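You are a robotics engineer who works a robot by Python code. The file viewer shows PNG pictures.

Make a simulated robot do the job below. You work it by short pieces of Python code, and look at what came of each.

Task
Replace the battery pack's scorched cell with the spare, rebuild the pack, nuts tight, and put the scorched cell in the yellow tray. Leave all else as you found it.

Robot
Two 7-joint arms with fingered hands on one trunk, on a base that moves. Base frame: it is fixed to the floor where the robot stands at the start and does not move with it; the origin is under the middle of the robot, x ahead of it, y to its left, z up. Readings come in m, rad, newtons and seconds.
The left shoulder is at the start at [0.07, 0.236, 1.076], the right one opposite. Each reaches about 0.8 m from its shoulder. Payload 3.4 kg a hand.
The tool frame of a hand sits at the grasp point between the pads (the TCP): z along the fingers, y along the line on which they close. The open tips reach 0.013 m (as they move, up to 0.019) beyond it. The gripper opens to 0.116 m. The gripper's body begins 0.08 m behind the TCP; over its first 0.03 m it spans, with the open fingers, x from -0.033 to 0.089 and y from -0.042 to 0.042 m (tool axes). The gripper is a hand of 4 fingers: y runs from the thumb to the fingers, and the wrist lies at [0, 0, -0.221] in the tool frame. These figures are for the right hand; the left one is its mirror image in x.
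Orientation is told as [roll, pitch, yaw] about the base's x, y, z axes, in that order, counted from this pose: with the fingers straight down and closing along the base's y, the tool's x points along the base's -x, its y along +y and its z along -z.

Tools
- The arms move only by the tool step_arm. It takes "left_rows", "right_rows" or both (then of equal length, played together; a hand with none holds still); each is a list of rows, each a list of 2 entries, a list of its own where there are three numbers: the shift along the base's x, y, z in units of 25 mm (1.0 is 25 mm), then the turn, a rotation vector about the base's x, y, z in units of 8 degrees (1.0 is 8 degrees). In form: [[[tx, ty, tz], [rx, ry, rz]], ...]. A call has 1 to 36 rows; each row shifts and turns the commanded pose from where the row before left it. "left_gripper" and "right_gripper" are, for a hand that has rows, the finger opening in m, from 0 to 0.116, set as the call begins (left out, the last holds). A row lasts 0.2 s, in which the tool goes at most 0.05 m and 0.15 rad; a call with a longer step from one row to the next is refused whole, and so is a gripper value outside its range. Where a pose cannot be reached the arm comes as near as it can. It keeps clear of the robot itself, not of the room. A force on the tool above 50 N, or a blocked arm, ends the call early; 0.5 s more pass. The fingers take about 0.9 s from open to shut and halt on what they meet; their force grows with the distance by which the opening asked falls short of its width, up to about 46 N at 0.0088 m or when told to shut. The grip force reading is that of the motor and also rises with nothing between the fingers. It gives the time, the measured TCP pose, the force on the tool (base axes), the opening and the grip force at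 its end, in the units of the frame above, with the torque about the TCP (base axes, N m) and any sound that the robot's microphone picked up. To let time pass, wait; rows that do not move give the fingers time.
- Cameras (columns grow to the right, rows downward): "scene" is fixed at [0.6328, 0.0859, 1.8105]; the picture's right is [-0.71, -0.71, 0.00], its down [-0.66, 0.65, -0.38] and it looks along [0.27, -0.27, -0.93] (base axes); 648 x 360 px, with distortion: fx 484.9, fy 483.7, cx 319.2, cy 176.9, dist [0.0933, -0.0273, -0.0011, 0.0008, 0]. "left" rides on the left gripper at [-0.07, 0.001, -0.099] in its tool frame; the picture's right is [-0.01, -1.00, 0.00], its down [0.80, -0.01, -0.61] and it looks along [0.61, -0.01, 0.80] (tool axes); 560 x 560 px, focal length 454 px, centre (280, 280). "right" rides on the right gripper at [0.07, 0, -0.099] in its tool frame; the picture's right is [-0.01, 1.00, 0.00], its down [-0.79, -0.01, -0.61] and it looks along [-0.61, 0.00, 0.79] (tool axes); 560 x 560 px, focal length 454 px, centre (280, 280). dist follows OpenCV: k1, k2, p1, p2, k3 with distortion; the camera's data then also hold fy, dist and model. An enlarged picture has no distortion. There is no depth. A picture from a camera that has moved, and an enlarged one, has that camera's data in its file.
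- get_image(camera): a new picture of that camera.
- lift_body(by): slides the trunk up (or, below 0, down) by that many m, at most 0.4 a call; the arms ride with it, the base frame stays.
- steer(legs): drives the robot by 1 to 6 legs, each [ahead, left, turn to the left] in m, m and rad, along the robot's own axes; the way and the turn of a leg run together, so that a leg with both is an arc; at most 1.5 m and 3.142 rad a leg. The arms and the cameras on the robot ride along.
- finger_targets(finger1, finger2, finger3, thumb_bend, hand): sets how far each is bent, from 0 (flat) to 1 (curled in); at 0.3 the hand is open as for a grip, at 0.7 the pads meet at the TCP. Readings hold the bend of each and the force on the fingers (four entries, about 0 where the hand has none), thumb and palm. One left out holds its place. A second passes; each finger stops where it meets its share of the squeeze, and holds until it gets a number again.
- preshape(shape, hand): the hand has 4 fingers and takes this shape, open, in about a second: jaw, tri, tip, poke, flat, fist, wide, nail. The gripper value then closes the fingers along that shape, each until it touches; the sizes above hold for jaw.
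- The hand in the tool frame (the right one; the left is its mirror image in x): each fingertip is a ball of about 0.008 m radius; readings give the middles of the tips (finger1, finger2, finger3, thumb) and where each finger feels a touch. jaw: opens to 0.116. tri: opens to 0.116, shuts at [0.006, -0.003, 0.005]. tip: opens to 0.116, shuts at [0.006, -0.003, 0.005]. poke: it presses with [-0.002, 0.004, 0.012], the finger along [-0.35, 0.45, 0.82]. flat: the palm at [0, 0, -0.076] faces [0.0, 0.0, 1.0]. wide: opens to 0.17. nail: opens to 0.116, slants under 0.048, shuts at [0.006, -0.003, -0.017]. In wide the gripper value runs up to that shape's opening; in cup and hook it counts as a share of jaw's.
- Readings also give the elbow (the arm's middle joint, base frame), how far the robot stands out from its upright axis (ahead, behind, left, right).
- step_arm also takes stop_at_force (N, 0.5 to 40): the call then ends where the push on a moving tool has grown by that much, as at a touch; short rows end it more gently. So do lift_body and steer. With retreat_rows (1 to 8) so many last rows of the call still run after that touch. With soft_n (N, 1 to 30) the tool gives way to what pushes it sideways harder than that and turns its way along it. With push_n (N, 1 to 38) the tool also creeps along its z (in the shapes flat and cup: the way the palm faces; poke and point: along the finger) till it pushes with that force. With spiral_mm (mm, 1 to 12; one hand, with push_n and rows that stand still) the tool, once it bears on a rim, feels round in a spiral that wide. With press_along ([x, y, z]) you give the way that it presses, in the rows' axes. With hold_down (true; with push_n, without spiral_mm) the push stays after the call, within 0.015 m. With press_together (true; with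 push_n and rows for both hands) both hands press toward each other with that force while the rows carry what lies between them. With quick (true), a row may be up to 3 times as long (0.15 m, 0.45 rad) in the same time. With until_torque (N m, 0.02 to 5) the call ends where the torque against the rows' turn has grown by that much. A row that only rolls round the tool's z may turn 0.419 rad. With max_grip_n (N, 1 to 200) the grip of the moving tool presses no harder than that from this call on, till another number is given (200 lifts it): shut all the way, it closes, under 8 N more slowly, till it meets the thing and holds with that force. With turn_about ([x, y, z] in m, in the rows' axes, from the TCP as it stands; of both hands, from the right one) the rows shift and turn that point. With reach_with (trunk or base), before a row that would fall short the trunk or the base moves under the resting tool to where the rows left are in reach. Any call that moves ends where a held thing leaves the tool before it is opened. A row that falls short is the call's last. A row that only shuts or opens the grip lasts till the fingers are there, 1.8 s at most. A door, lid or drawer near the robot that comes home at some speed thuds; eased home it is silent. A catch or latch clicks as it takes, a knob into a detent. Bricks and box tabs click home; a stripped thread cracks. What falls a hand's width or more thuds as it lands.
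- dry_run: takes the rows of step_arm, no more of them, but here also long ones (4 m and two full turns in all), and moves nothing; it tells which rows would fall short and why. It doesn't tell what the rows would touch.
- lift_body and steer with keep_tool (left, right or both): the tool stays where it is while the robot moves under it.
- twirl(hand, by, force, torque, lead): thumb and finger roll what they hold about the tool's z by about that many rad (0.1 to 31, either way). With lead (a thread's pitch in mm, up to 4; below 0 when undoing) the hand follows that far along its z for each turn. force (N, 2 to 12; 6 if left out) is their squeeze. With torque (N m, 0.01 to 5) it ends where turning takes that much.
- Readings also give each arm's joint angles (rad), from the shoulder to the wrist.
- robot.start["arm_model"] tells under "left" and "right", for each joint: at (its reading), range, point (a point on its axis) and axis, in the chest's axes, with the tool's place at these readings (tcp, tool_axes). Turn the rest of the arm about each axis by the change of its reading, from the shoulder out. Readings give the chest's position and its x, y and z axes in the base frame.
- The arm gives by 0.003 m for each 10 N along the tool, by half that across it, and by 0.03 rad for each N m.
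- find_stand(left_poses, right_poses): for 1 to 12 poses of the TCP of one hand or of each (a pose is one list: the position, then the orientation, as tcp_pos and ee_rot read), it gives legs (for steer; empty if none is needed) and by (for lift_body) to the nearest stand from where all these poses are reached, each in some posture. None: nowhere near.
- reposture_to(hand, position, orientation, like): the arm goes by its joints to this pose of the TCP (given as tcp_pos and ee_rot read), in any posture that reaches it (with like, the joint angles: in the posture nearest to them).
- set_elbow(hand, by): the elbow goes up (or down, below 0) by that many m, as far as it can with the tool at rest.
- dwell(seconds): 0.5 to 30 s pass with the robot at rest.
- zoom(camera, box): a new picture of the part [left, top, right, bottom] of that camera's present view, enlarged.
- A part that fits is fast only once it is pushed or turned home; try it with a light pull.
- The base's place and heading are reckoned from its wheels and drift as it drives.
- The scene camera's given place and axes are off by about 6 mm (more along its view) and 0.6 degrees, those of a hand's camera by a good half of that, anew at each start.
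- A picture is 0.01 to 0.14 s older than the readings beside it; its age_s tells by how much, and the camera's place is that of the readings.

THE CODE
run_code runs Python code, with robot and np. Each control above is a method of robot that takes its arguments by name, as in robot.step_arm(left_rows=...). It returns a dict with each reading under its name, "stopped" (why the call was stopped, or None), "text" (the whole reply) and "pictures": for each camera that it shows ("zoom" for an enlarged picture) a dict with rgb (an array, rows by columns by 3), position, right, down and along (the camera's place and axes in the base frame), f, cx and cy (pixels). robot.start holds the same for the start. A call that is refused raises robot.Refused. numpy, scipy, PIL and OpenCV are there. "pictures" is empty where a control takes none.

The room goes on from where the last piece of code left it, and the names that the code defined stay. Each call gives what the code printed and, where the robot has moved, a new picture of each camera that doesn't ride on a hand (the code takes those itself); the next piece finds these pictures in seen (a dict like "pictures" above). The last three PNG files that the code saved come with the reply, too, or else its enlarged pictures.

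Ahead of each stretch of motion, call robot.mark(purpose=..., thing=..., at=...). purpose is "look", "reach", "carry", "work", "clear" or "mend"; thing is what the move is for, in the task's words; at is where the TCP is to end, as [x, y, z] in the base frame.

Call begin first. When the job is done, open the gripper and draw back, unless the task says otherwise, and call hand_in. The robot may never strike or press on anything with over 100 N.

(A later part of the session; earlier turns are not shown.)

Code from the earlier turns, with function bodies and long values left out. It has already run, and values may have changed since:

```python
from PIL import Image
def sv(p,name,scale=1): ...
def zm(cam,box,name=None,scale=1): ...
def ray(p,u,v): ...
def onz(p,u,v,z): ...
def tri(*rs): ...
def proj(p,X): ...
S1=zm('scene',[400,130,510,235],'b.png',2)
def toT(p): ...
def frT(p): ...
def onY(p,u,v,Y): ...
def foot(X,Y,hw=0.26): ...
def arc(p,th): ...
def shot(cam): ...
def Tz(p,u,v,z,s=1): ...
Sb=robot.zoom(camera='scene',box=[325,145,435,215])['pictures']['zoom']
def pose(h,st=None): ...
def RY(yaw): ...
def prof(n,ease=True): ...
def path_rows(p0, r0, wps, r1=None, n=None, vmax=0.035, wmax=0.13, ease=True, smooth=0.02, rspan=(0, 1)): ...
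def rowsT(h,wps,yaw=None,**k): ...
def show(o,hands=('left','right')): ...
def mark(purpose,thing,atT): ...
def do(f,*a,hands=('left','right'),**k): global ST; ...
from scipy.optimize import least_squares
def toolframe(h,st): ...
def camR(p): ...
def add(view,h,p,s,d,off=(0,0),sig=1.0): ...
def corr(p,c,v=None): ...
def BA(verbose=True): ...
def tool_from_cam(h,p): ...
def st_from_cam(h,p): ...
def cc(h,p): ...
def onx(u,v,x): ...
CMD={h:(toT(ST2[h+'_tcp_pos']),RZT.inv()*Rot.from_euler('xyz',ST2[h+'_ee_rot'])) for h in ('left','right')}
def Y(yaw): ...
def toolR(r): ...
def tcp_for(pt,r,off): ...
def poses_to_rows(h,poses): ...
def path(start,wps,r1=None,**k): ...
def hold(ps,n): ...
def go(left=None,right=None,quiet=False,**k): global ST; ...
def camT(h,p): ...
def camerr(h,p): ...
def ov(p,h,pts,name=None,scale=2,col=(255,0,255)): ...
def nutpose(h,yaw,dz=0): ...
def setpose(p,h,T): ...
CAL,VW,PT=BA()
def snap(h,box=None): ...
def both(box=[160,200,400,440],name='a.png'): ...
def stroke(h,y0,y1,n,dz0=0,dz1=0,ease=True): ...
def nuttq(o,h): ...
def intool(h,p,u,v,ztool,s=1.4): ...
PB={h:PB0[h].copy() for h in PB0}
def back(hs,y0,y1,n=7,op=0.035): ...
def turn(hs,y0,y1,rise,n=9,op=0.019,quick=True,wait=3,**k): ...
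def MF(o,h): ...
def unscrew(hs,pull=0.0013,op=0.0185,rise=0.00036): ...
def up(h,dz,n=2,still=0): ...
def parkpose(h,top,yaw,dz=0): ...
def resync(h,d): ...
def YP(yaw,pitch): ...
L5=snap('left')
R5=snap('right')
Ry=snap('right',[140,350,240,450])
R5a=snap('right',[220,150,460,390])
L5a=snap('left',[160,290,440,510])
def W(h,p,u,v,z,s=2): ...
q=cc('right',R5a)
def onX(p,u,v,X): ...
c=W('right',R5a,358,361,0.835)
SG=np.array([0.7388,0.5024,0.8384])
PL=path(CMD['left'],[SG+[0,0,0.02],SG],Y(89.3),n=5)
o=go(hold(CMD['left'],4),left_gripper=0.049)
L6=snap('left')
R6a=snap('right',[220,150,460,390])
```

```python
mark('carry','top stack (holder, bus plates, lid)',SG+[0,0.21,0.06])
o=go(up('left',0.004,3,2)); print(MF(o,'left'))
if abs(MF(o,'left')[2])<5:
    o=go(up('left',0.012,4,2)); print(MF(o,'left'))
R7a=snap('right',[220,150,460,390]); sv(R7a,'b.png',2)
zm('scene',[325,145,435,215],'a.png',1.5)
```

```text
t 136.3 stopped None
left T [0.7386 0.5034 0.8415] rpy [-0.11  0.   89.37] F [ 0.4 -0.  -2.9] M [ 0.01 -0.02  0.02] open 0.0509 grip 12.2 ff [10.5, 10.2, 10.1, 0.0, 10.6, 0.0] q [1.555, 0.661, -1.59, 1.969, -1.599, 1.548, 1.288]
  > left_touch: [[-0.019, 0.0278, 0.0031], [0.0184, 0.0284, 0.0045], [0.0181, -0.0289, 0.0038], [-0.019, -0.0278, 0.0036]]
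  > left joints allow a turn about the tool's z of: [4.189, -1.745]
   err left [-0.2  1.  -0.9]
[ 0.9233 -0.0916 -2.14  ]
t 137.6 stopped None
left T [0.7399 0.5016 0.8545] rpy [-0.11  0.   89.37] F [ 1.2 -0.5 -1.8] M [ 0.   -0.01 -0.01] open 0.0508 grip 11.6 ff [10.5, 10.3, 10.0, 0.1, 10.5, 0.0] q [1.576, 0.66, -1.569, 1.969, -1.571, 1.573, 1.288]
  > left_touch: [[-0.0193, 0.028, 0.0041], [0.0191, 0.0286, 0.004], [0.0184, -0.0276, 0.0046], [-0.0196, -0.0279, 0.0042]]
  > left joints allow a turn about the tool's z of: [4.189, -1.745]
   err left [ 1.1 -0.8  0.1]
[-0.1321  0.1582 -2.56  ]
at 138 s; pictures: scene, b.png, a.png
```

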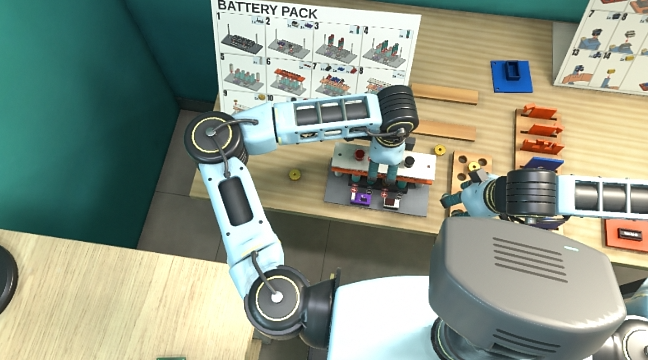

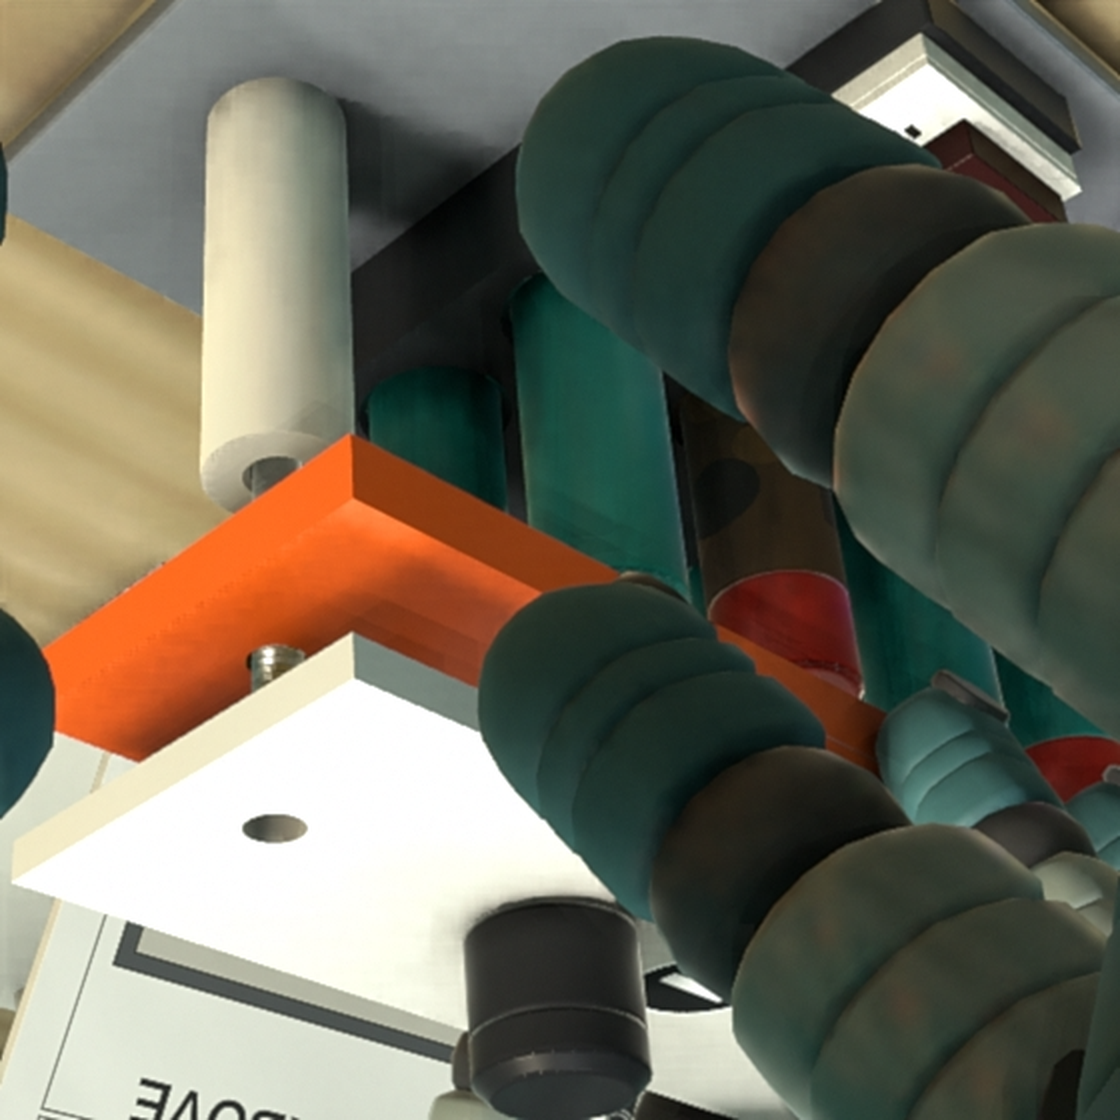

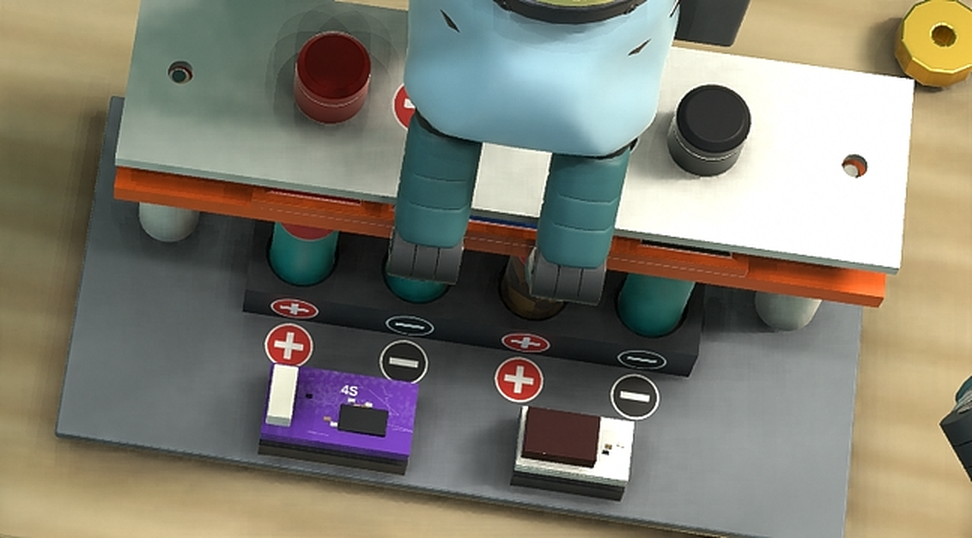

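```python
L7=snap('left')
PL=path(CMD['left'],[SG+[0,0,0.048]],None,n=5,ease=False)
PL+=path(PL[-1],[SG+[0,0,0.066],SG+[0,0.21,0.066]],None,n=11,smooth=0.015)
o=go(PL)
L8=snap('left'); R8=snap('right'); sv(R8,'b.png',2)
S8=zm('scene',[325,145,435,215],'a.png',2)
print(np.abs(L8['rgb'][100:480,220:380].astype(int)-L7['rgb'][100:480,220:380]).mean())
```

```text
t 141.4 stopped None
left T [0.7384 0.7133 0.9039] rpy [-0.11  0.11 89.37] F [-0.9  0.  -2.2] M [ 0.02 -0.01  0.  ] open 0.0508 grip 11.7 ff [10.5, 10.2, 9.9, 0.0, 10.6, 0.0] q [1.614, 1.288, -1.461, 2.035, -1.492, 1.698, 0.731]
  > left_touch: [[-0.0186, 0.0275, 0.0037], [0.0188, 0.0278, 0.004], [0.0194, -0.0272, 0.0042], [-0.019, -0.0277, 0.0047]]
  > left joints allow a turn about the tool's z of: [3.665, -2.269]
   err left [-0.4  0.9 -0.5]
17.84606907894737
at 141 s; pictures: scene, b.png, a.png
```

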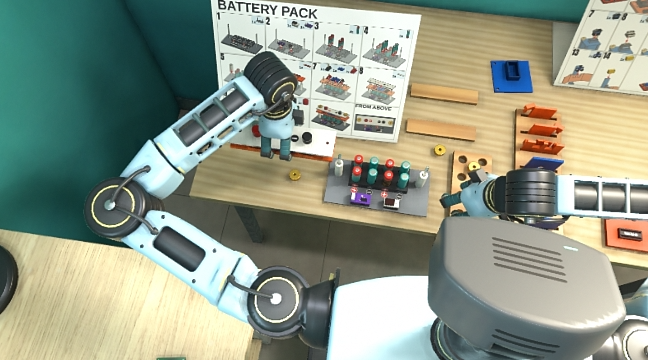

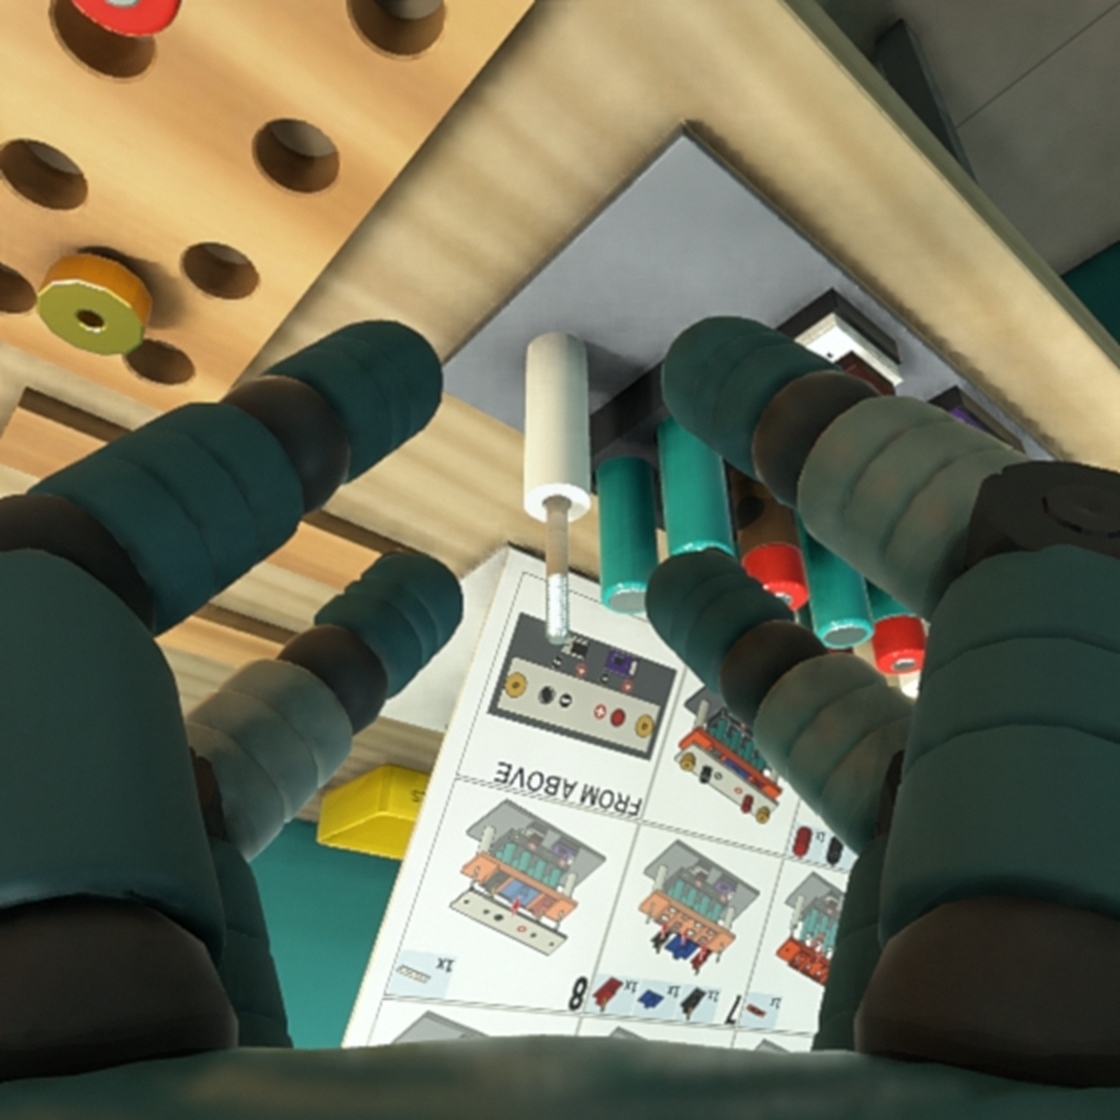

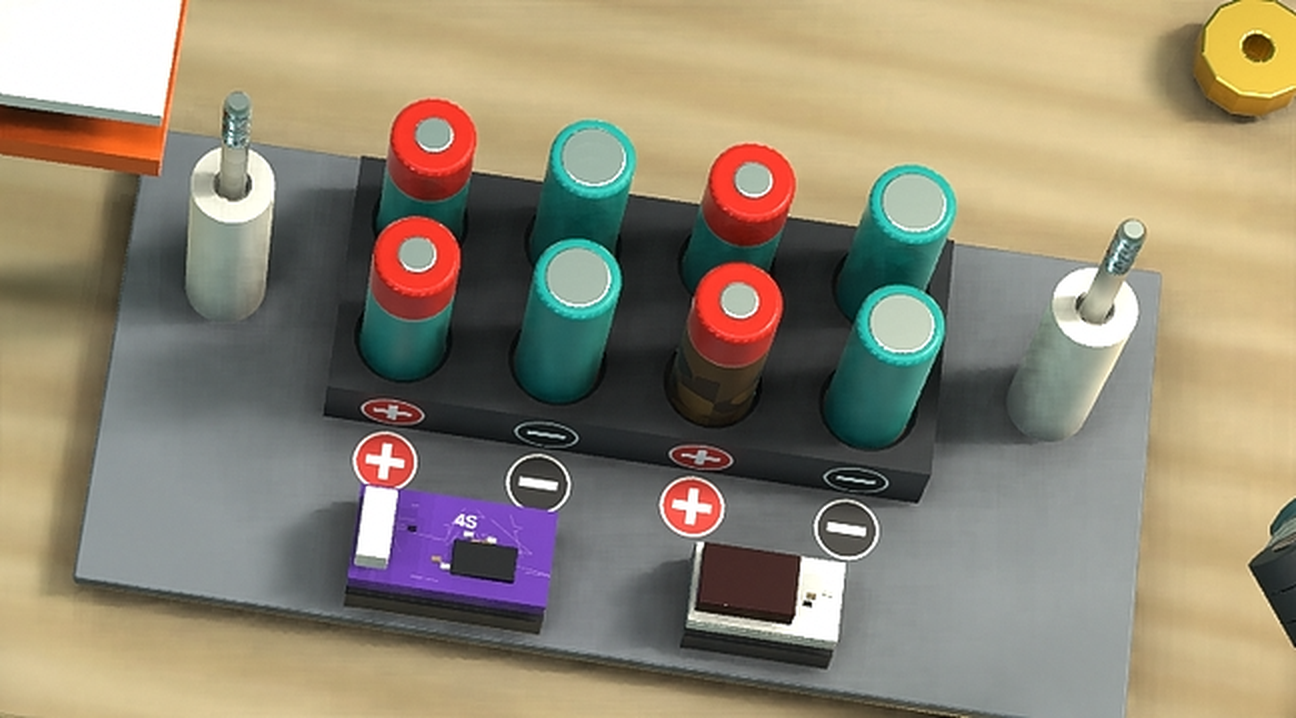

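```python
sp=dict(lnut=(239,98),rnut=(1135,230),plus=(556,175),minus=(797,209),lid_fl=(150,239),lid_fr=(1179,392),lid_br=(1200,144),base_fl=(75,578),base_bl=(148,129),snut=(1258,46),rcap=(439,118),bcap=(937,192))
sp1=dict(h_fl=(680,570),h_bl=(703,201),base_fr=(458,595))
def res(c):
    q=corr(Sb,c); q1=corr(S1,c)
    return np.r_[np.concatenate([proj(q,frT(PT[k]))-(np.array(v)+.5)/2 for k,v in sp.items()]),np.concatenate([proj(q1,frT(PT[k]))-(np.array(v)+.5)/2 for k,v in sp1.items()]),c[:3]/0.01,c[3:]/0.012]
s=least_squares(res,np.zeros(6),x_scale=0.001); CAL['scene']=s.x; print(s.x,np.abs(s.fun).max(),s.fun.round(1))
tops={'b1':(433,134),'b2':(594,158),'b3':(753,180),'b4':(914,203),'f1':(417,254),'f2':(578,277),'f3':(739,300),'f4':(902,324)}
CELL={k:W('scene',S8,*v,0.8353) for k,v in tops.items()}
for k in CELL: print(k,CELL[k])
print('rods',W('scene',S8,237,102,0.8685),W('scene',S8,1133,230,0.8685))
print('dia',np.linalg.norm(W('scene',S8,694,302,0.834)-W('scene',S8,783,308,0.834)))
qs=cc('scene',S8)
a=W('scene',S8,324,415,0.7703);b=W('scene',S8,921,503,0.7703); print('block',a,b,onX(qs,327/2,386/2,a[0]),onX(qs,930/2,475/2,b[0]))
R8a=snap('right',[280,220,480,360]); sv(R8a,'a.png',2)
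```

```text
[ 0.0009 -0.0018  0.0125 -0.0015 -0.0055  0.0097] 1.2451713560817492 [-0.3 -0.1  0.2 -0.6  0.2 -0.4 -0.   0.4 -0.7  0.6 -0.1  0.3 -0.2  0.3 -0.5 -0.7  1.2  0.3 -0.4  0.4  0.1  0.3  0.9 -0.5  0.2  0.1 -0.3 -0.6 -0.3
 -0.1  0.1 -0.2  1.2 -0.1 -0.5  0.8]
b1 [0.7549 0.5509 0.8353]
b2 [0.7543 0.5164 0.8353]
b3 [0.7542 0.4826 0.8353]
b4 [0.7538 0.4484 0.8353]
f1 [0.7268 0.5509 0.8353]
f2 [0.7265 0.5168 0.8353]
f3 [0.7263 0.4828 0.8353]
f4 [0.7258 0.4486 0.8353]
rods [0.7409 0.5921 0.8685] [0.7391 0.4078 0.8685]
dia 0.018656201291506625
block [0.7133 0.5659 0.7703] [0.7119 0.4332 0.7703] [0.7133 0.5662 0.788 ] [0.7119 0.4341 0.7878]
at 141 s; pictures: a.png
```

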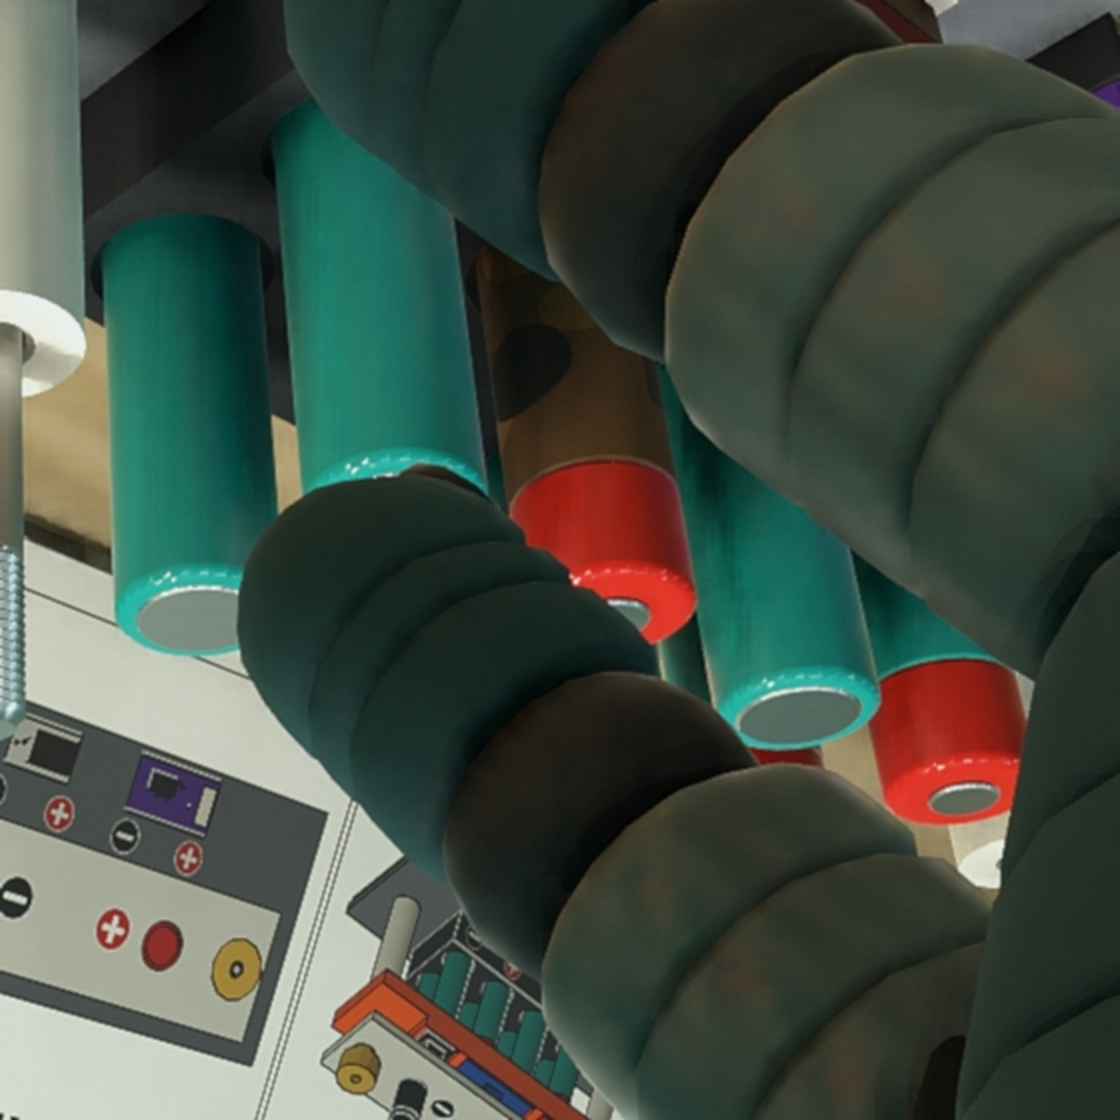

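```python
RC=YP(36,15)
def cellpose(top,dz=0,r=None,h='right'):
    r=r or RC; return (tcp_for(np.array(top)+[0,0,-0.0065+dz],r,PB[h]),r)
F3=CELL['f3'].copy()
t=cellpose(F3,0.022)
mark('reach','scorched cell',cellpose(F3)[0])
PR=path(CMD['right'],[[t[0][0],t[0][1],0.90],t[0]],RC,n=10,smooth=0.03,rspan=(0,0.8))
HFL=np.array([0.6812,0.317,0.8255]); SPARE=np.array([0.6807,0.273,0.8255])
test=PR+[cellpose(F3),cellpose(F3,0.045),cellpose(HFL,0.05),cellpose(HFL),cellpose(HFL,0.03),cellpose(SPARE,0.03),cellpose(SPARE),cellpose(SPARE,0.055)]
print(robot.dry_run(right_rows=poses_to_rows('right',test))['text'])
```

```text
every row is in reach
right fingertips at the last pose, as now bent (base frame): [[0.594, -0.356, 0.883], [0.629, -0.368, 0.873], [0.616, -0.41, 0.874], [0.581, -0.398, 0.883]]
at 141 s; pictures: scene
```

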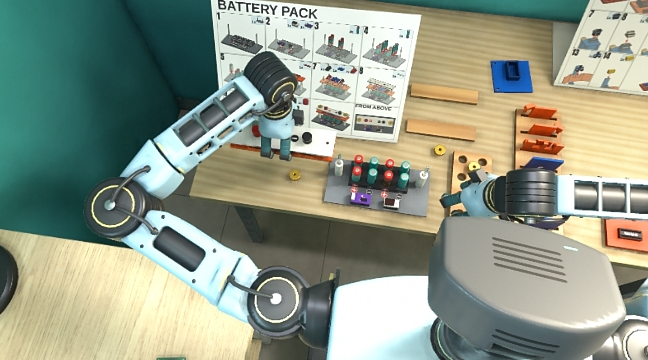

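```python
o=go(right=PR,right_gripper=0.0245)
R9=snap('right'); camerr('right',shot('right'))
R9a=snap('right',[140,130,420,410])
ov(R9a,'right',list(CELL.values()),'a.png')
S9=zm('scene',[325,145,435,215],'b.png',1.5)
```

```text
t 144.7 stopped None
right T [0.7117 0.4734 0.861 ] rpy [-0.   14.9  35.91] F [ 0.  -0.1 -0.3] M [ 0.01  0.   -0.04] open 0.025 grip 0.0 ff [0.1, 0.0, 0.0, 0.0, 0.0, 0.0] q [1.611, -0.052, -1.62, 1.323, -1.342, 1.716, 2.339]
  > left_touch: [[-0.0189, 0.0274, 0.0043], [0.019, 0.0283, 0.0037], [0.0185, -0.0274, 0.004], [-0.0194, -0.0276, 0.0045]]
  > right joints allow a turn about the tool's z of: [0.698, -5.236]
   err right [-0.7  0.6  0.8]
   cam err right [-0.6  0.   1. ] [ 0.01 -0.17 -0.09]
at 145 s; pictures: scene, a.png, b.png
```

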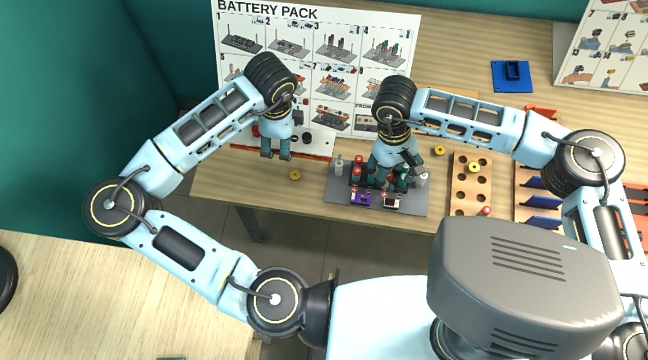

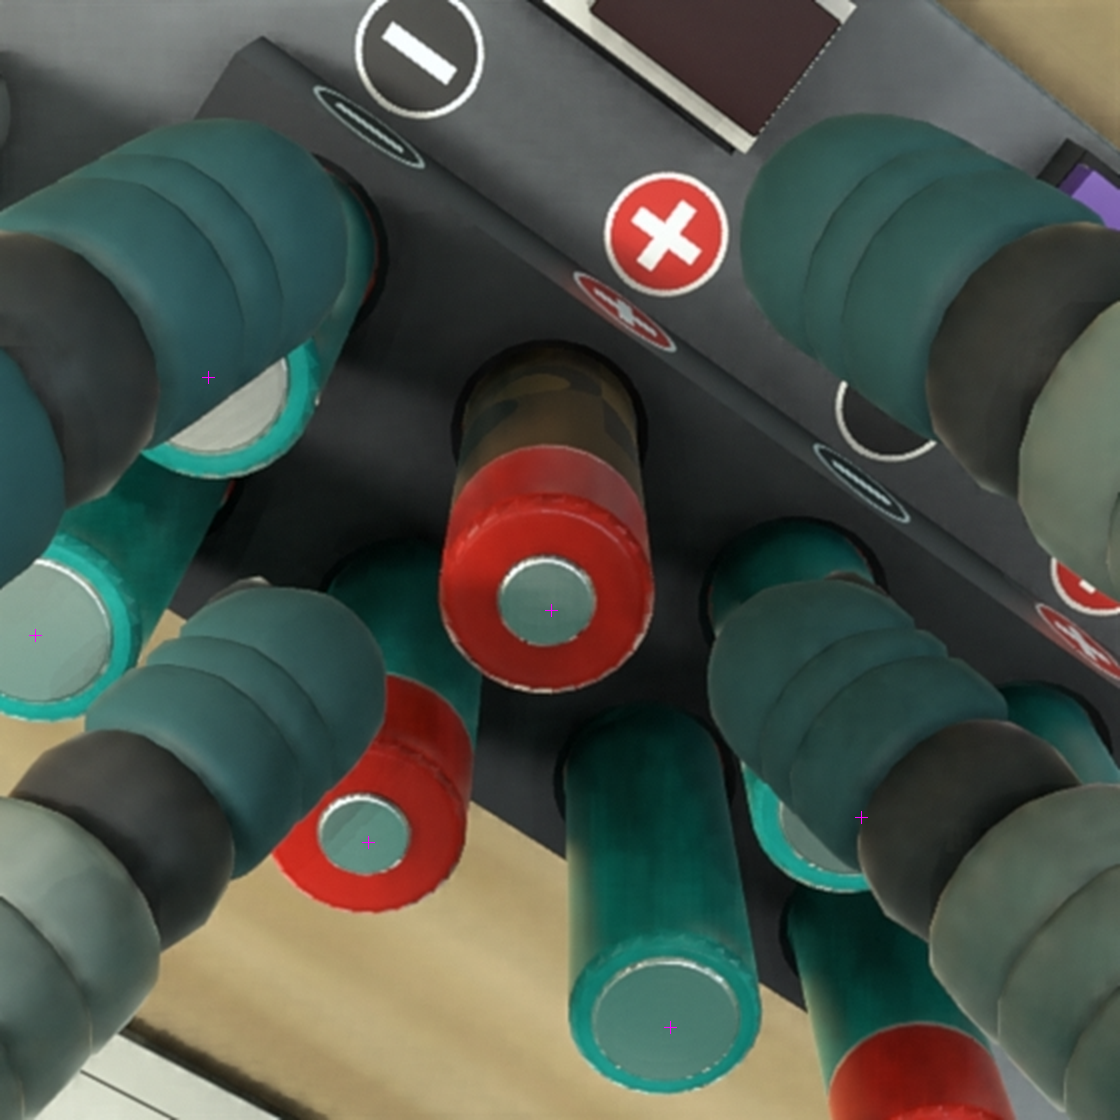

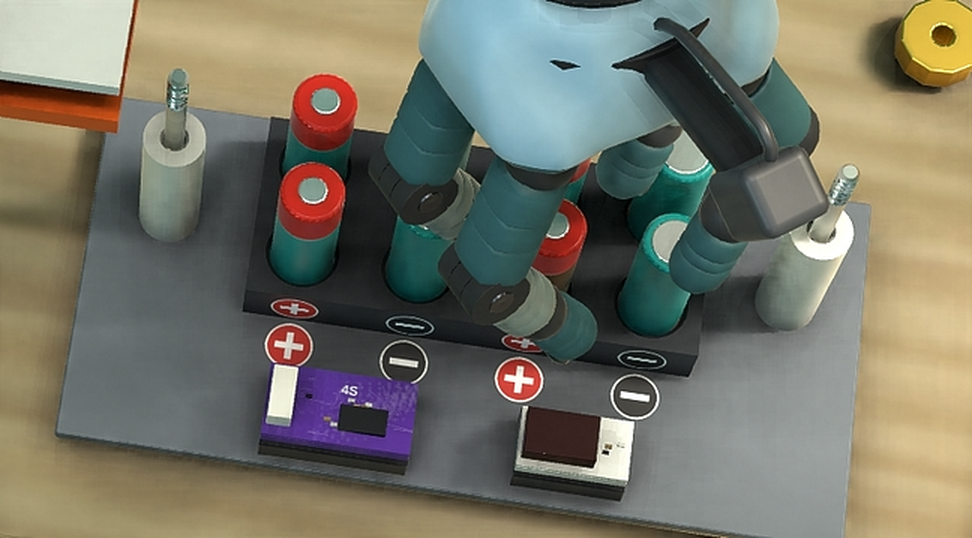

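```python
F3=W('right',R9a,547,601,0.8353); print(F3)
F3=(F3*0.8+CELL['f3']*0.2); F3[2]=0.8353
PR=path(CMD['right'],[cellpose(F3,0.012)[0],cellpose(F3,-0.0007)[0]],RC,n=5)+hold(cellpose(F3,-0.0007),0)
o=go(right=PR)
C0=snap('right',[180,200,380,400])
o=go(right=hold(CMD['right'],4),right_gripper=0.011); print(MF(o,'right'),o['right_fingertips'])
C1=snap('right',[180,200,380,400]); CGRIP=CMD['right']
Image.fromarray(np.hstack([C0['rgb'],C1['rgb']])).resize((1568,784),Image.LANCZOS).save('a.png')
```

```text
[0.7258 0.4821 0.8353]
t 146.2 stopped None
right T [0.7118 0.4727 0.838 ] rpy [-0.11 15.01 35.91] F [ 1.3 -0.2  0.5] M [0.02 0.02 0.03] open 0.025 grip 0.0 ff [0.0, 0.0, 0.1, 0.0, 0.0, 0.1] q [1.574, -0.051, -1.655, 1.325, -1.37, 1.677, 2.334]
  > left_touch: [[-0.0189, 0.0285, 0.0047], [0.019, 0.028, 0.004], [0.0201, -0.028, 0.0045], [-0.0192, -0.0284, 0.0045]]
  > right joints allow a turn about the tool's z of: [0.698, -5.236]
   err right [-0.3  0.5  0.5]
t 147.5 stopped None
right T [0.7116 0.4728 0.8377] rpy [ 0.   15.01 35.91] F [ 0.1  0.7 -1. ] M [-0.01 -0.    0.  ] open 0.0142 grip 14.6 ff [0.0, 13.7, 13.8, 0.0, 0.0, 0.0] q [1.574, -0.051, -1.655, 1.325, -1.37, 1.677, 2.334]
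  > left_touch: [[-0.0184, 0.0283, 0.004], [0.0191, 0.0279, 0.0046], [0.0191, -0.0284, 0.0037], [-0.0189, -0.0285, 0.004]]
  > right_touch: [-, [-0.0183, 0.0079, 0.0044], [-0.0191, -0.0101, 0.0042], -]
  > right joints allow a turn about the tool's z of: [0.698, -5.236]
   err right [-0.4  0.7  0.2]
[-0.1892 -0.2086 -0.17  ] [[0.0186, 0.0042, -0.0001], [-0.0188, 0.0126, 0.0044], [-0.019, -0.0151, 0.0041], [0.0186, -0.0067, 0.0003]]
at 148 s; pictures: scene, a.png
```

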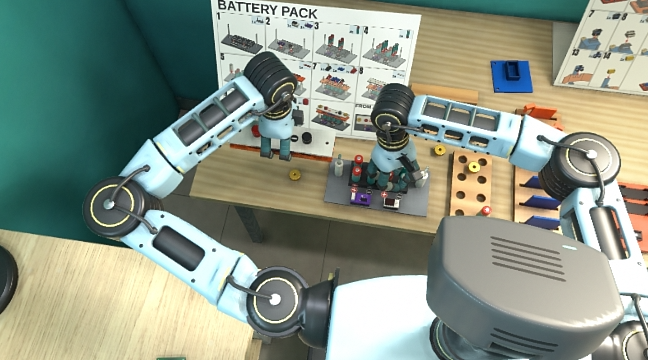

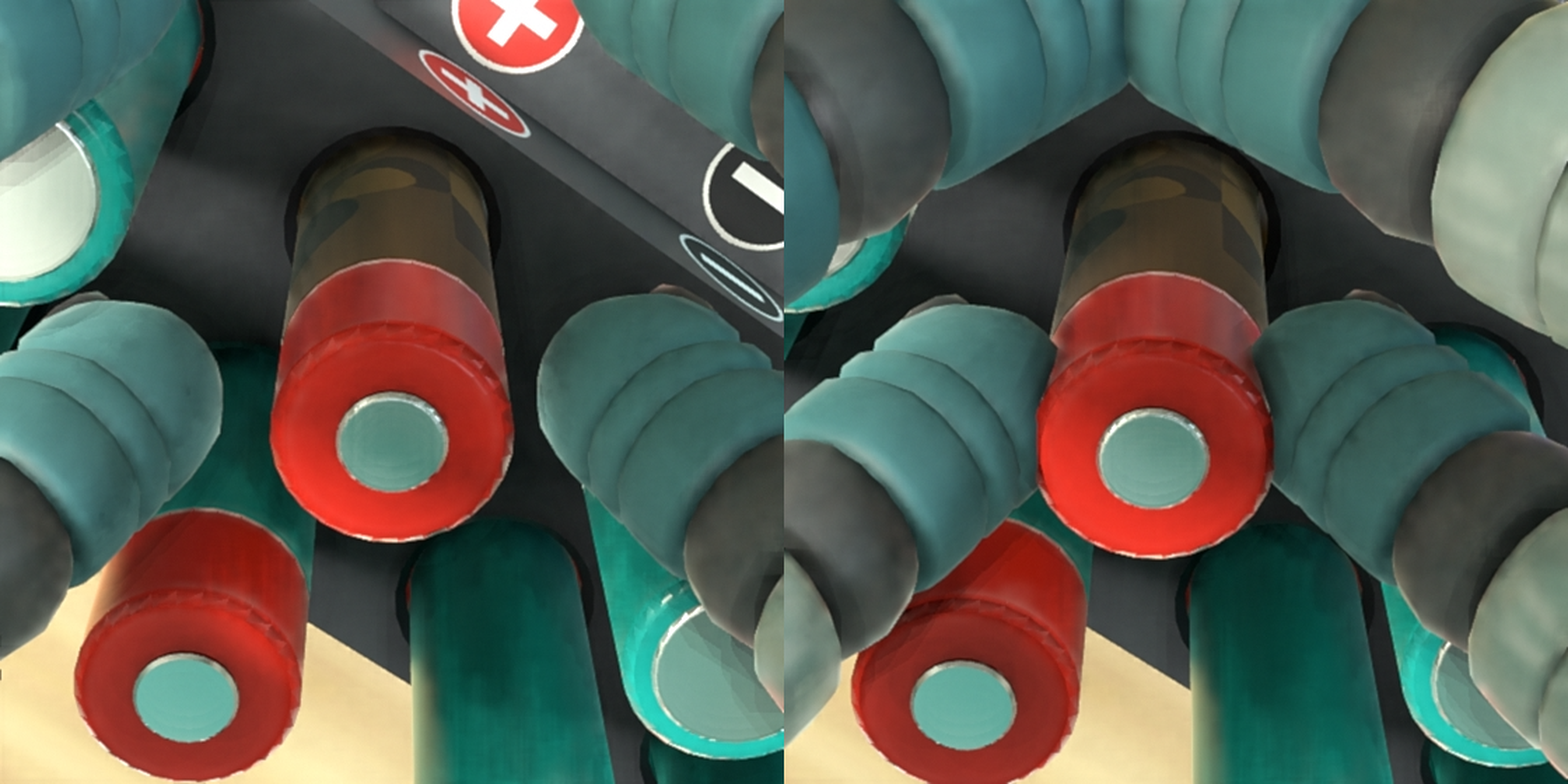

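```python
mark('carry','scorched cell',cellpose(HFL)[0])
o=go(right=up('right',0.005,2,2)); print(MF(o,'right'))
if abs(MF(o,'right')[2])<4:
    o=go(right=up('right',0.019,4,0)); print(MF(o,'right'))
C2=snap('right',[180,180,380,380]); sv(C2,'a.png',2)
zm('scene',[325,145,435,215],'b.png',1.5)
```

```text
t 149.0 stopped None
right T [0.7129 0.4736 0.8432] rpy [ 0.   15.01 35.91] F [-0.1 -0.4  0. ] M [-0.01 -0.02 -0.02] open 0.0112 grip 0.0 ff [0.1, 1.5, 1.5, 0.0, 0.0, 0.1] q [1.583, -0.051, -1.648, 1.323, -1.365, 1.686, 2.334]
  > left_touch: [[-0.019, 0.0282, 0.0045], [0.0187, 0.0277, 0.0042], [0.019, -0.0281, 0.0038], [-0.0184, -0.0281, 0.0035]]
  > right_touch: [-, [-0.0178, 0.0096, 0.0057], [-0.0187, -0.0095, 0.0059], -]
  > right joints allow a turn about the tool's z of: [0.698, -5.236]
   err right [0.9 1.4 0.7]
[ 0.1956  0.0306 -0.76  ]
t 150.5 stopped None
right T [0.7107 0.4733 0.8606] rpy [ 0.   15.01 35.91] F [ 1.2  0.4 -0.5] M [0.01 0.   0.02] open 0.0117 grip 0.0 ff [0.0, 4.1, 4.2, 0.0, 0.0, 0.1] q [1.611, -0.049, -1.623, 1.326, -1.342, 1.714, 2.339]
  > left_touch: [[-0.0189, 0.0283, 0.0042], [0.0194, 0.0288, 0.0042], [0.0188, -0.0281, 0.005], [-0.0187, -0.0275, 0.0043]]
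  > right_touch: [-, [-0.0177, 0.0092, 0.0047], [-0.0189, -0.0082, 0.0045], -]
  > right joints allow a turn about the tool's z of: [0.698, -5.236]
   err right [-1.3  1.2 -0.9]
[ 1.1548  0.3956 -0.5   ]
at 150 s; pictures: scene, a.png, b.png
```

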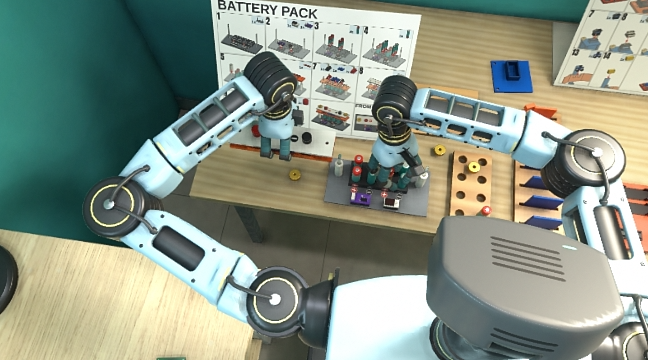

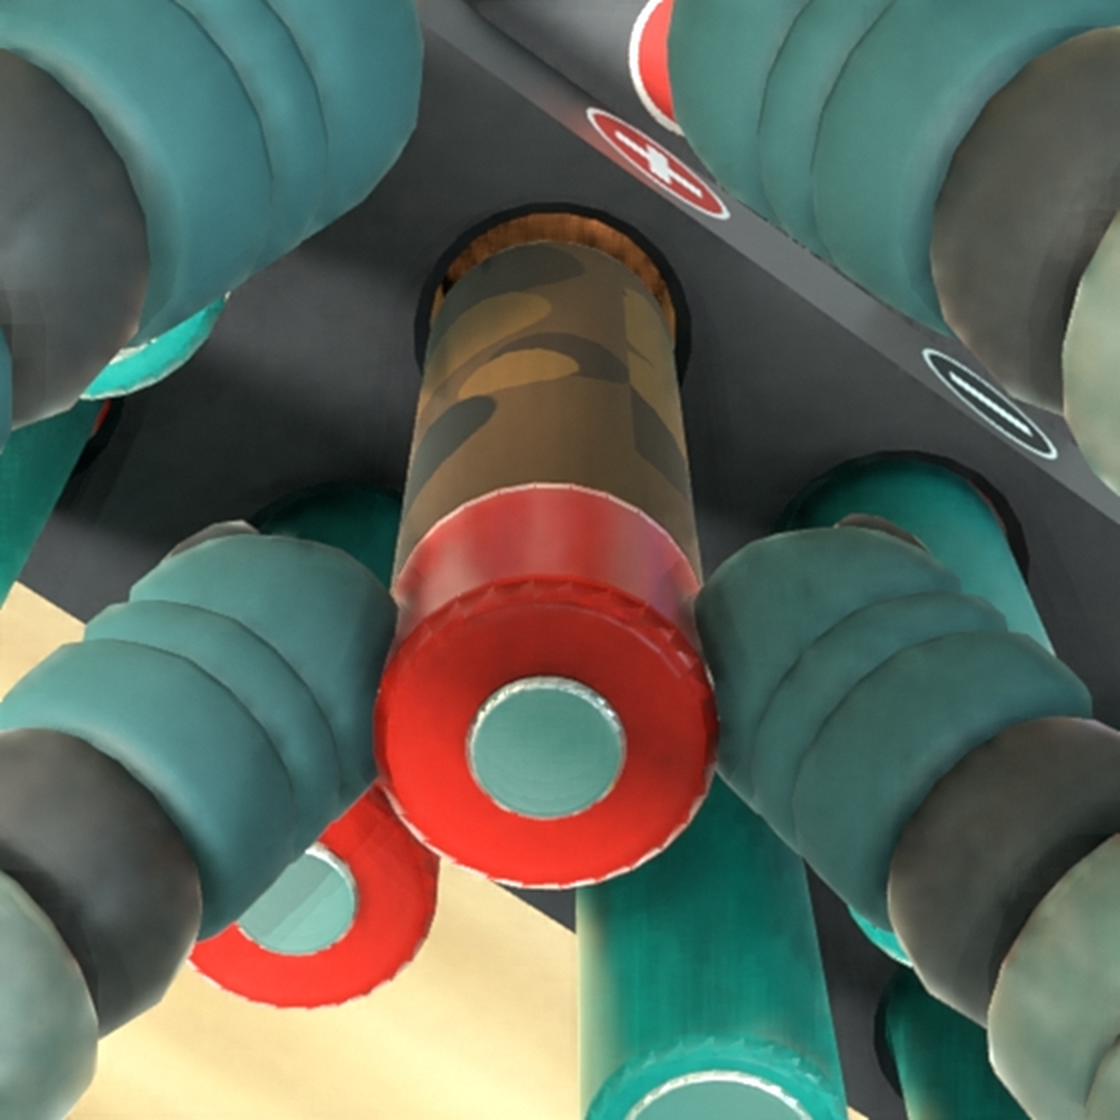

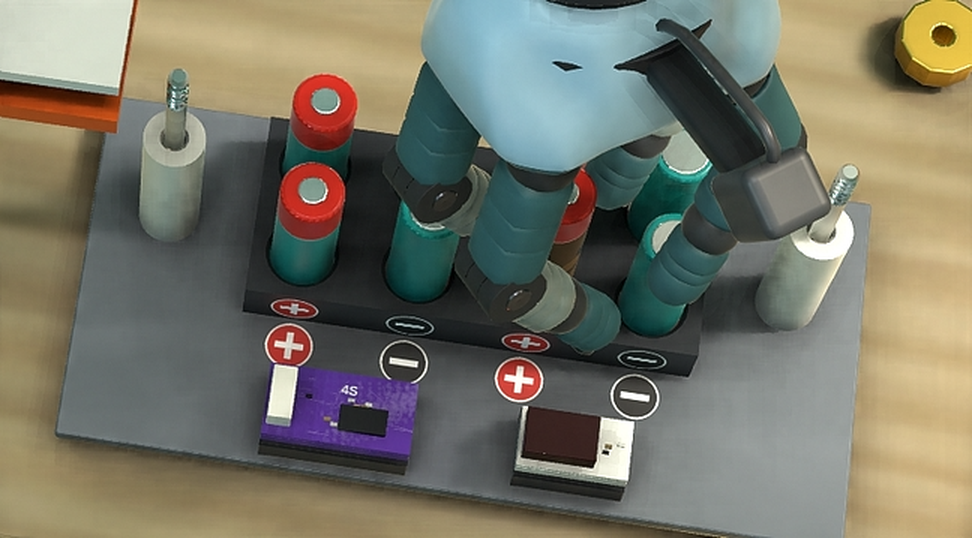

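```python
t=cellpose(HFL,0.022)
p0=CMD['right'][0]; off=p0-np.array([F3[0],F3[1],0]); off[2]=0
PR=hold(CMD['right'],2)+path(CMD['right'],[p0+[0,0,0.014],off+[0.688,0.478,p0[2]+0.016],[t[0][0],t[0][1],p0[2]+0.012],t[0]],None,n=14,smooth=0.025)
o=go(right=PR,right_gripper=0.0,max_grip_n=15)
C3=snap('right',[180,180,380,380]); sv(C3,'a.png',2); R10=snap('right'); ov(R10,'right',[HFL*[1,1,0]+[0,0,0.776],SPARE],'b.png')
```

```text
t 154.6 stopped None
right T [0.6679 0.3071 0.8484] rpy [ 0.   15.01 35.91] F [-0.5  0.5 -0.7] M [-0.04  0.   -0.03] open 0.0051 grip 15.1 ff [0.0, 14.0, 14.0, 0.0, 0.0, 0.1] q [1.606, 0.585, -1.644, 2.023, -1.381, 1.684, 2.398]
  > left_touch: [[-0.0197, 0.0282, 0.0039], [0.0196, 0.0278, 0.0036], [0.0196, -0.0281, 0.0044], [-0.0189, -0.028, 0.0045]]
  > right_touch: [-, [-0.0171, 0.0081, 0.005], [-0.0194, -0.0096, 0.0038], -]
  > right joints allow a turn about the tool's z of: [1.047, -5.411]
   err right [ 0.5  0.1 -2. ]
at 155 s; pictures: scene, a.png, b.png
```

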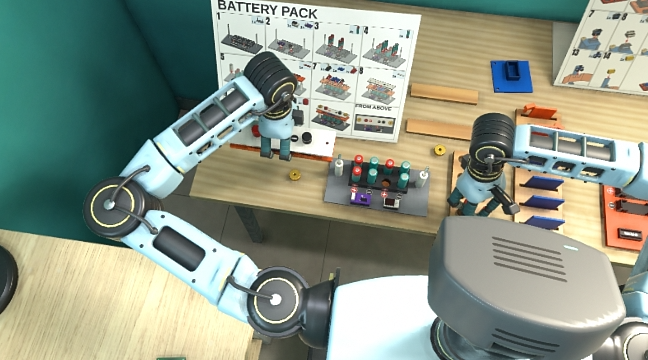

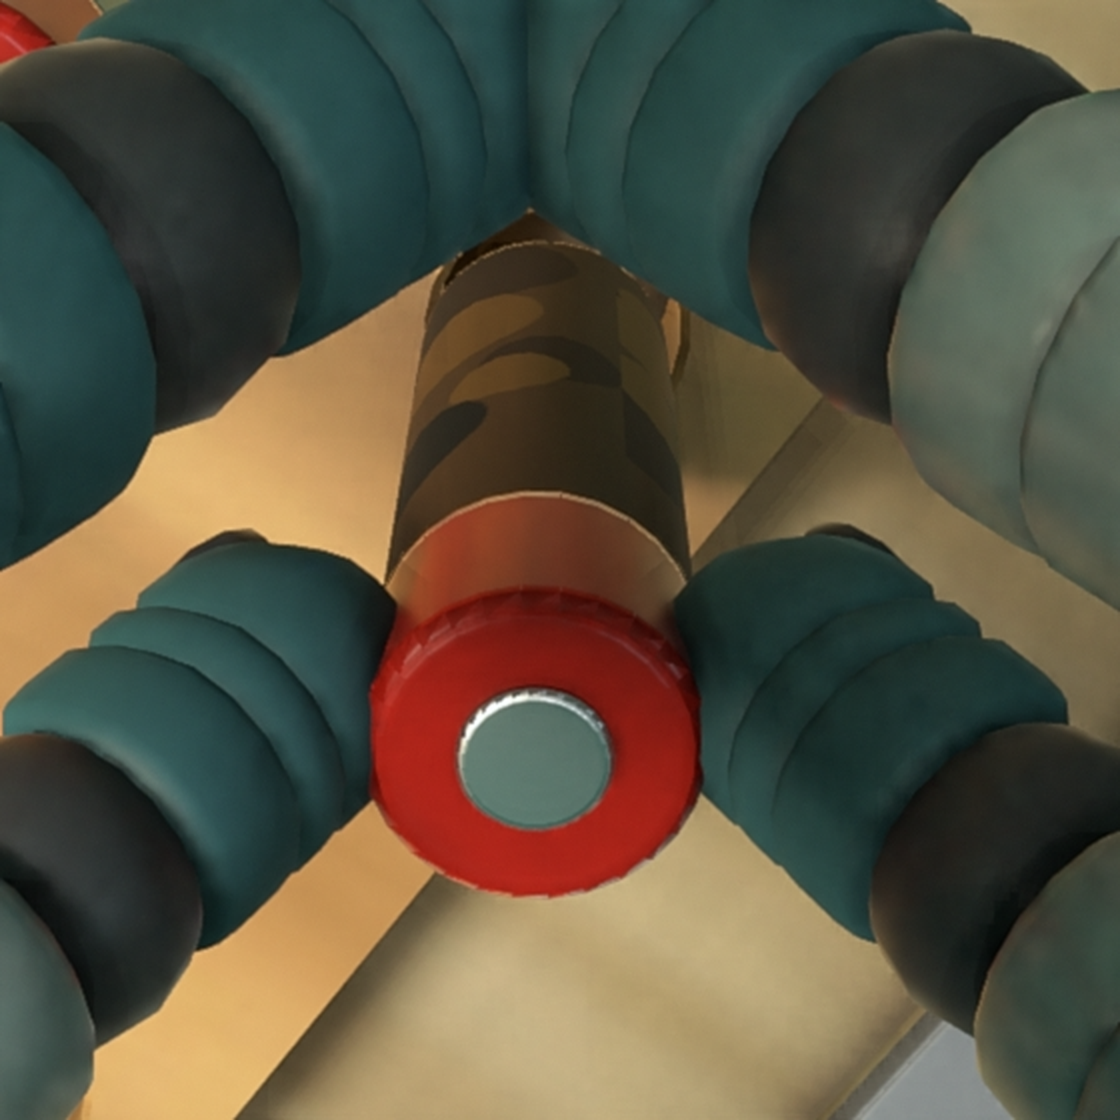

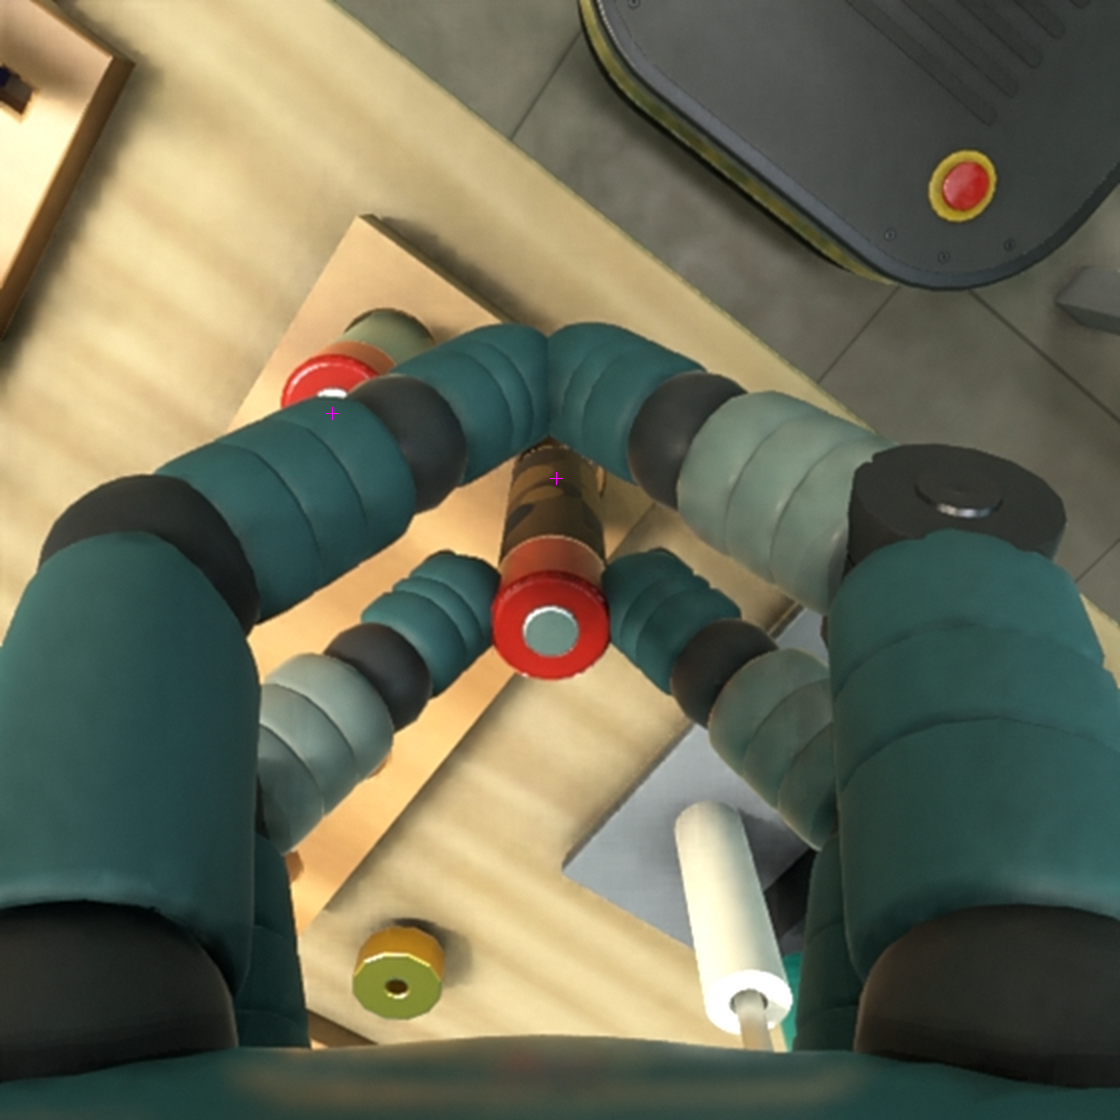

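```python
ty=toolR(RC)[:,1]
HFL2=HFL+ty*0.0006
o=go(right=path(CMD['right'],[cellpose(HFL2,0.018)[0],cellpose(HFL2,0.011)[0]],None,n=3,ease=False)); print(MF(o,'right'))
if np.linalg.norm(MF(o,'right'))<3:
    o=go(right=path(CMD['right'],[cellpose(HFL2,0.0)[0]],None,n=3)+hold(cellpose(HFL2,0.0),2)); print(MF(o,'right'))
C4=snap('right',[180,180,380,380]); sv(C4,'a.png',2)
```

```text
t 155.8 stopped None
right T [0.6675 0.3086 0.8392] rpy [ 0.   15.01 35.91] F [-0.5  0.2 -0.1] M [-0.03 -0.   -0.01] open 0.0051 grip 15.1 ff [0.1, 13.9, 13.9, 0.0, 0.0, 0.1] q [1.588, 0.581, -1.662, 2.019, -1.405, 1.667, 2.396]
  > left_touch: [[-0.0189, 0.0285, 0.0044], [0.0204, 0.0281, 0.0045], [0.0193, -0.0283, 0.0046], [-0.0188, -0.0281, 0.0035]]
  > right_touch: [-, [-0.0186, 0.0079, 0.0047], [-0.019, -0.0092, 0.0037], -]
  > right joints allow a turn about the tool's z of: [0.524, -5.411]
   err right [ 0.5  1.2 -0.2]
[-0.4629  0.2138 -0.1   ]
t 156.9 stopped None
right T [0.6672 0.3078 0.8281] rpy [ 0.   15.01 35.91] F [ 0.8 -0.4 -0.4] M [ 0.02 -0.   -0.02] open 0.0051 grip 14.8 ff [0.1, 14.0, 13.9, 0.0, 0.0, 0.1] q [1.569, 0.574, -1.677, 2.012, -1.429, 1.651, 2.395]
  > left_touch: [[-0.0189, 0.0285, 0.0031], [0.0186, 0.0281, 0.004], [0.0191, -0.0282, 0.004], [-0.0194, -0.028, 0.0042]]
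  > right_touch: [-, [-0.0194, 0.0084, 0.0049], [-0.0191, -0.0105, 0.0037], -]
  > right joints allow a turn about the tool's z of: [0.524, -5.411]
   err right [ 0.3  0.4 -0.3]
[-0.3013  0.096  -0.47  ]
at 157 s; pictures: scene, a.png
```

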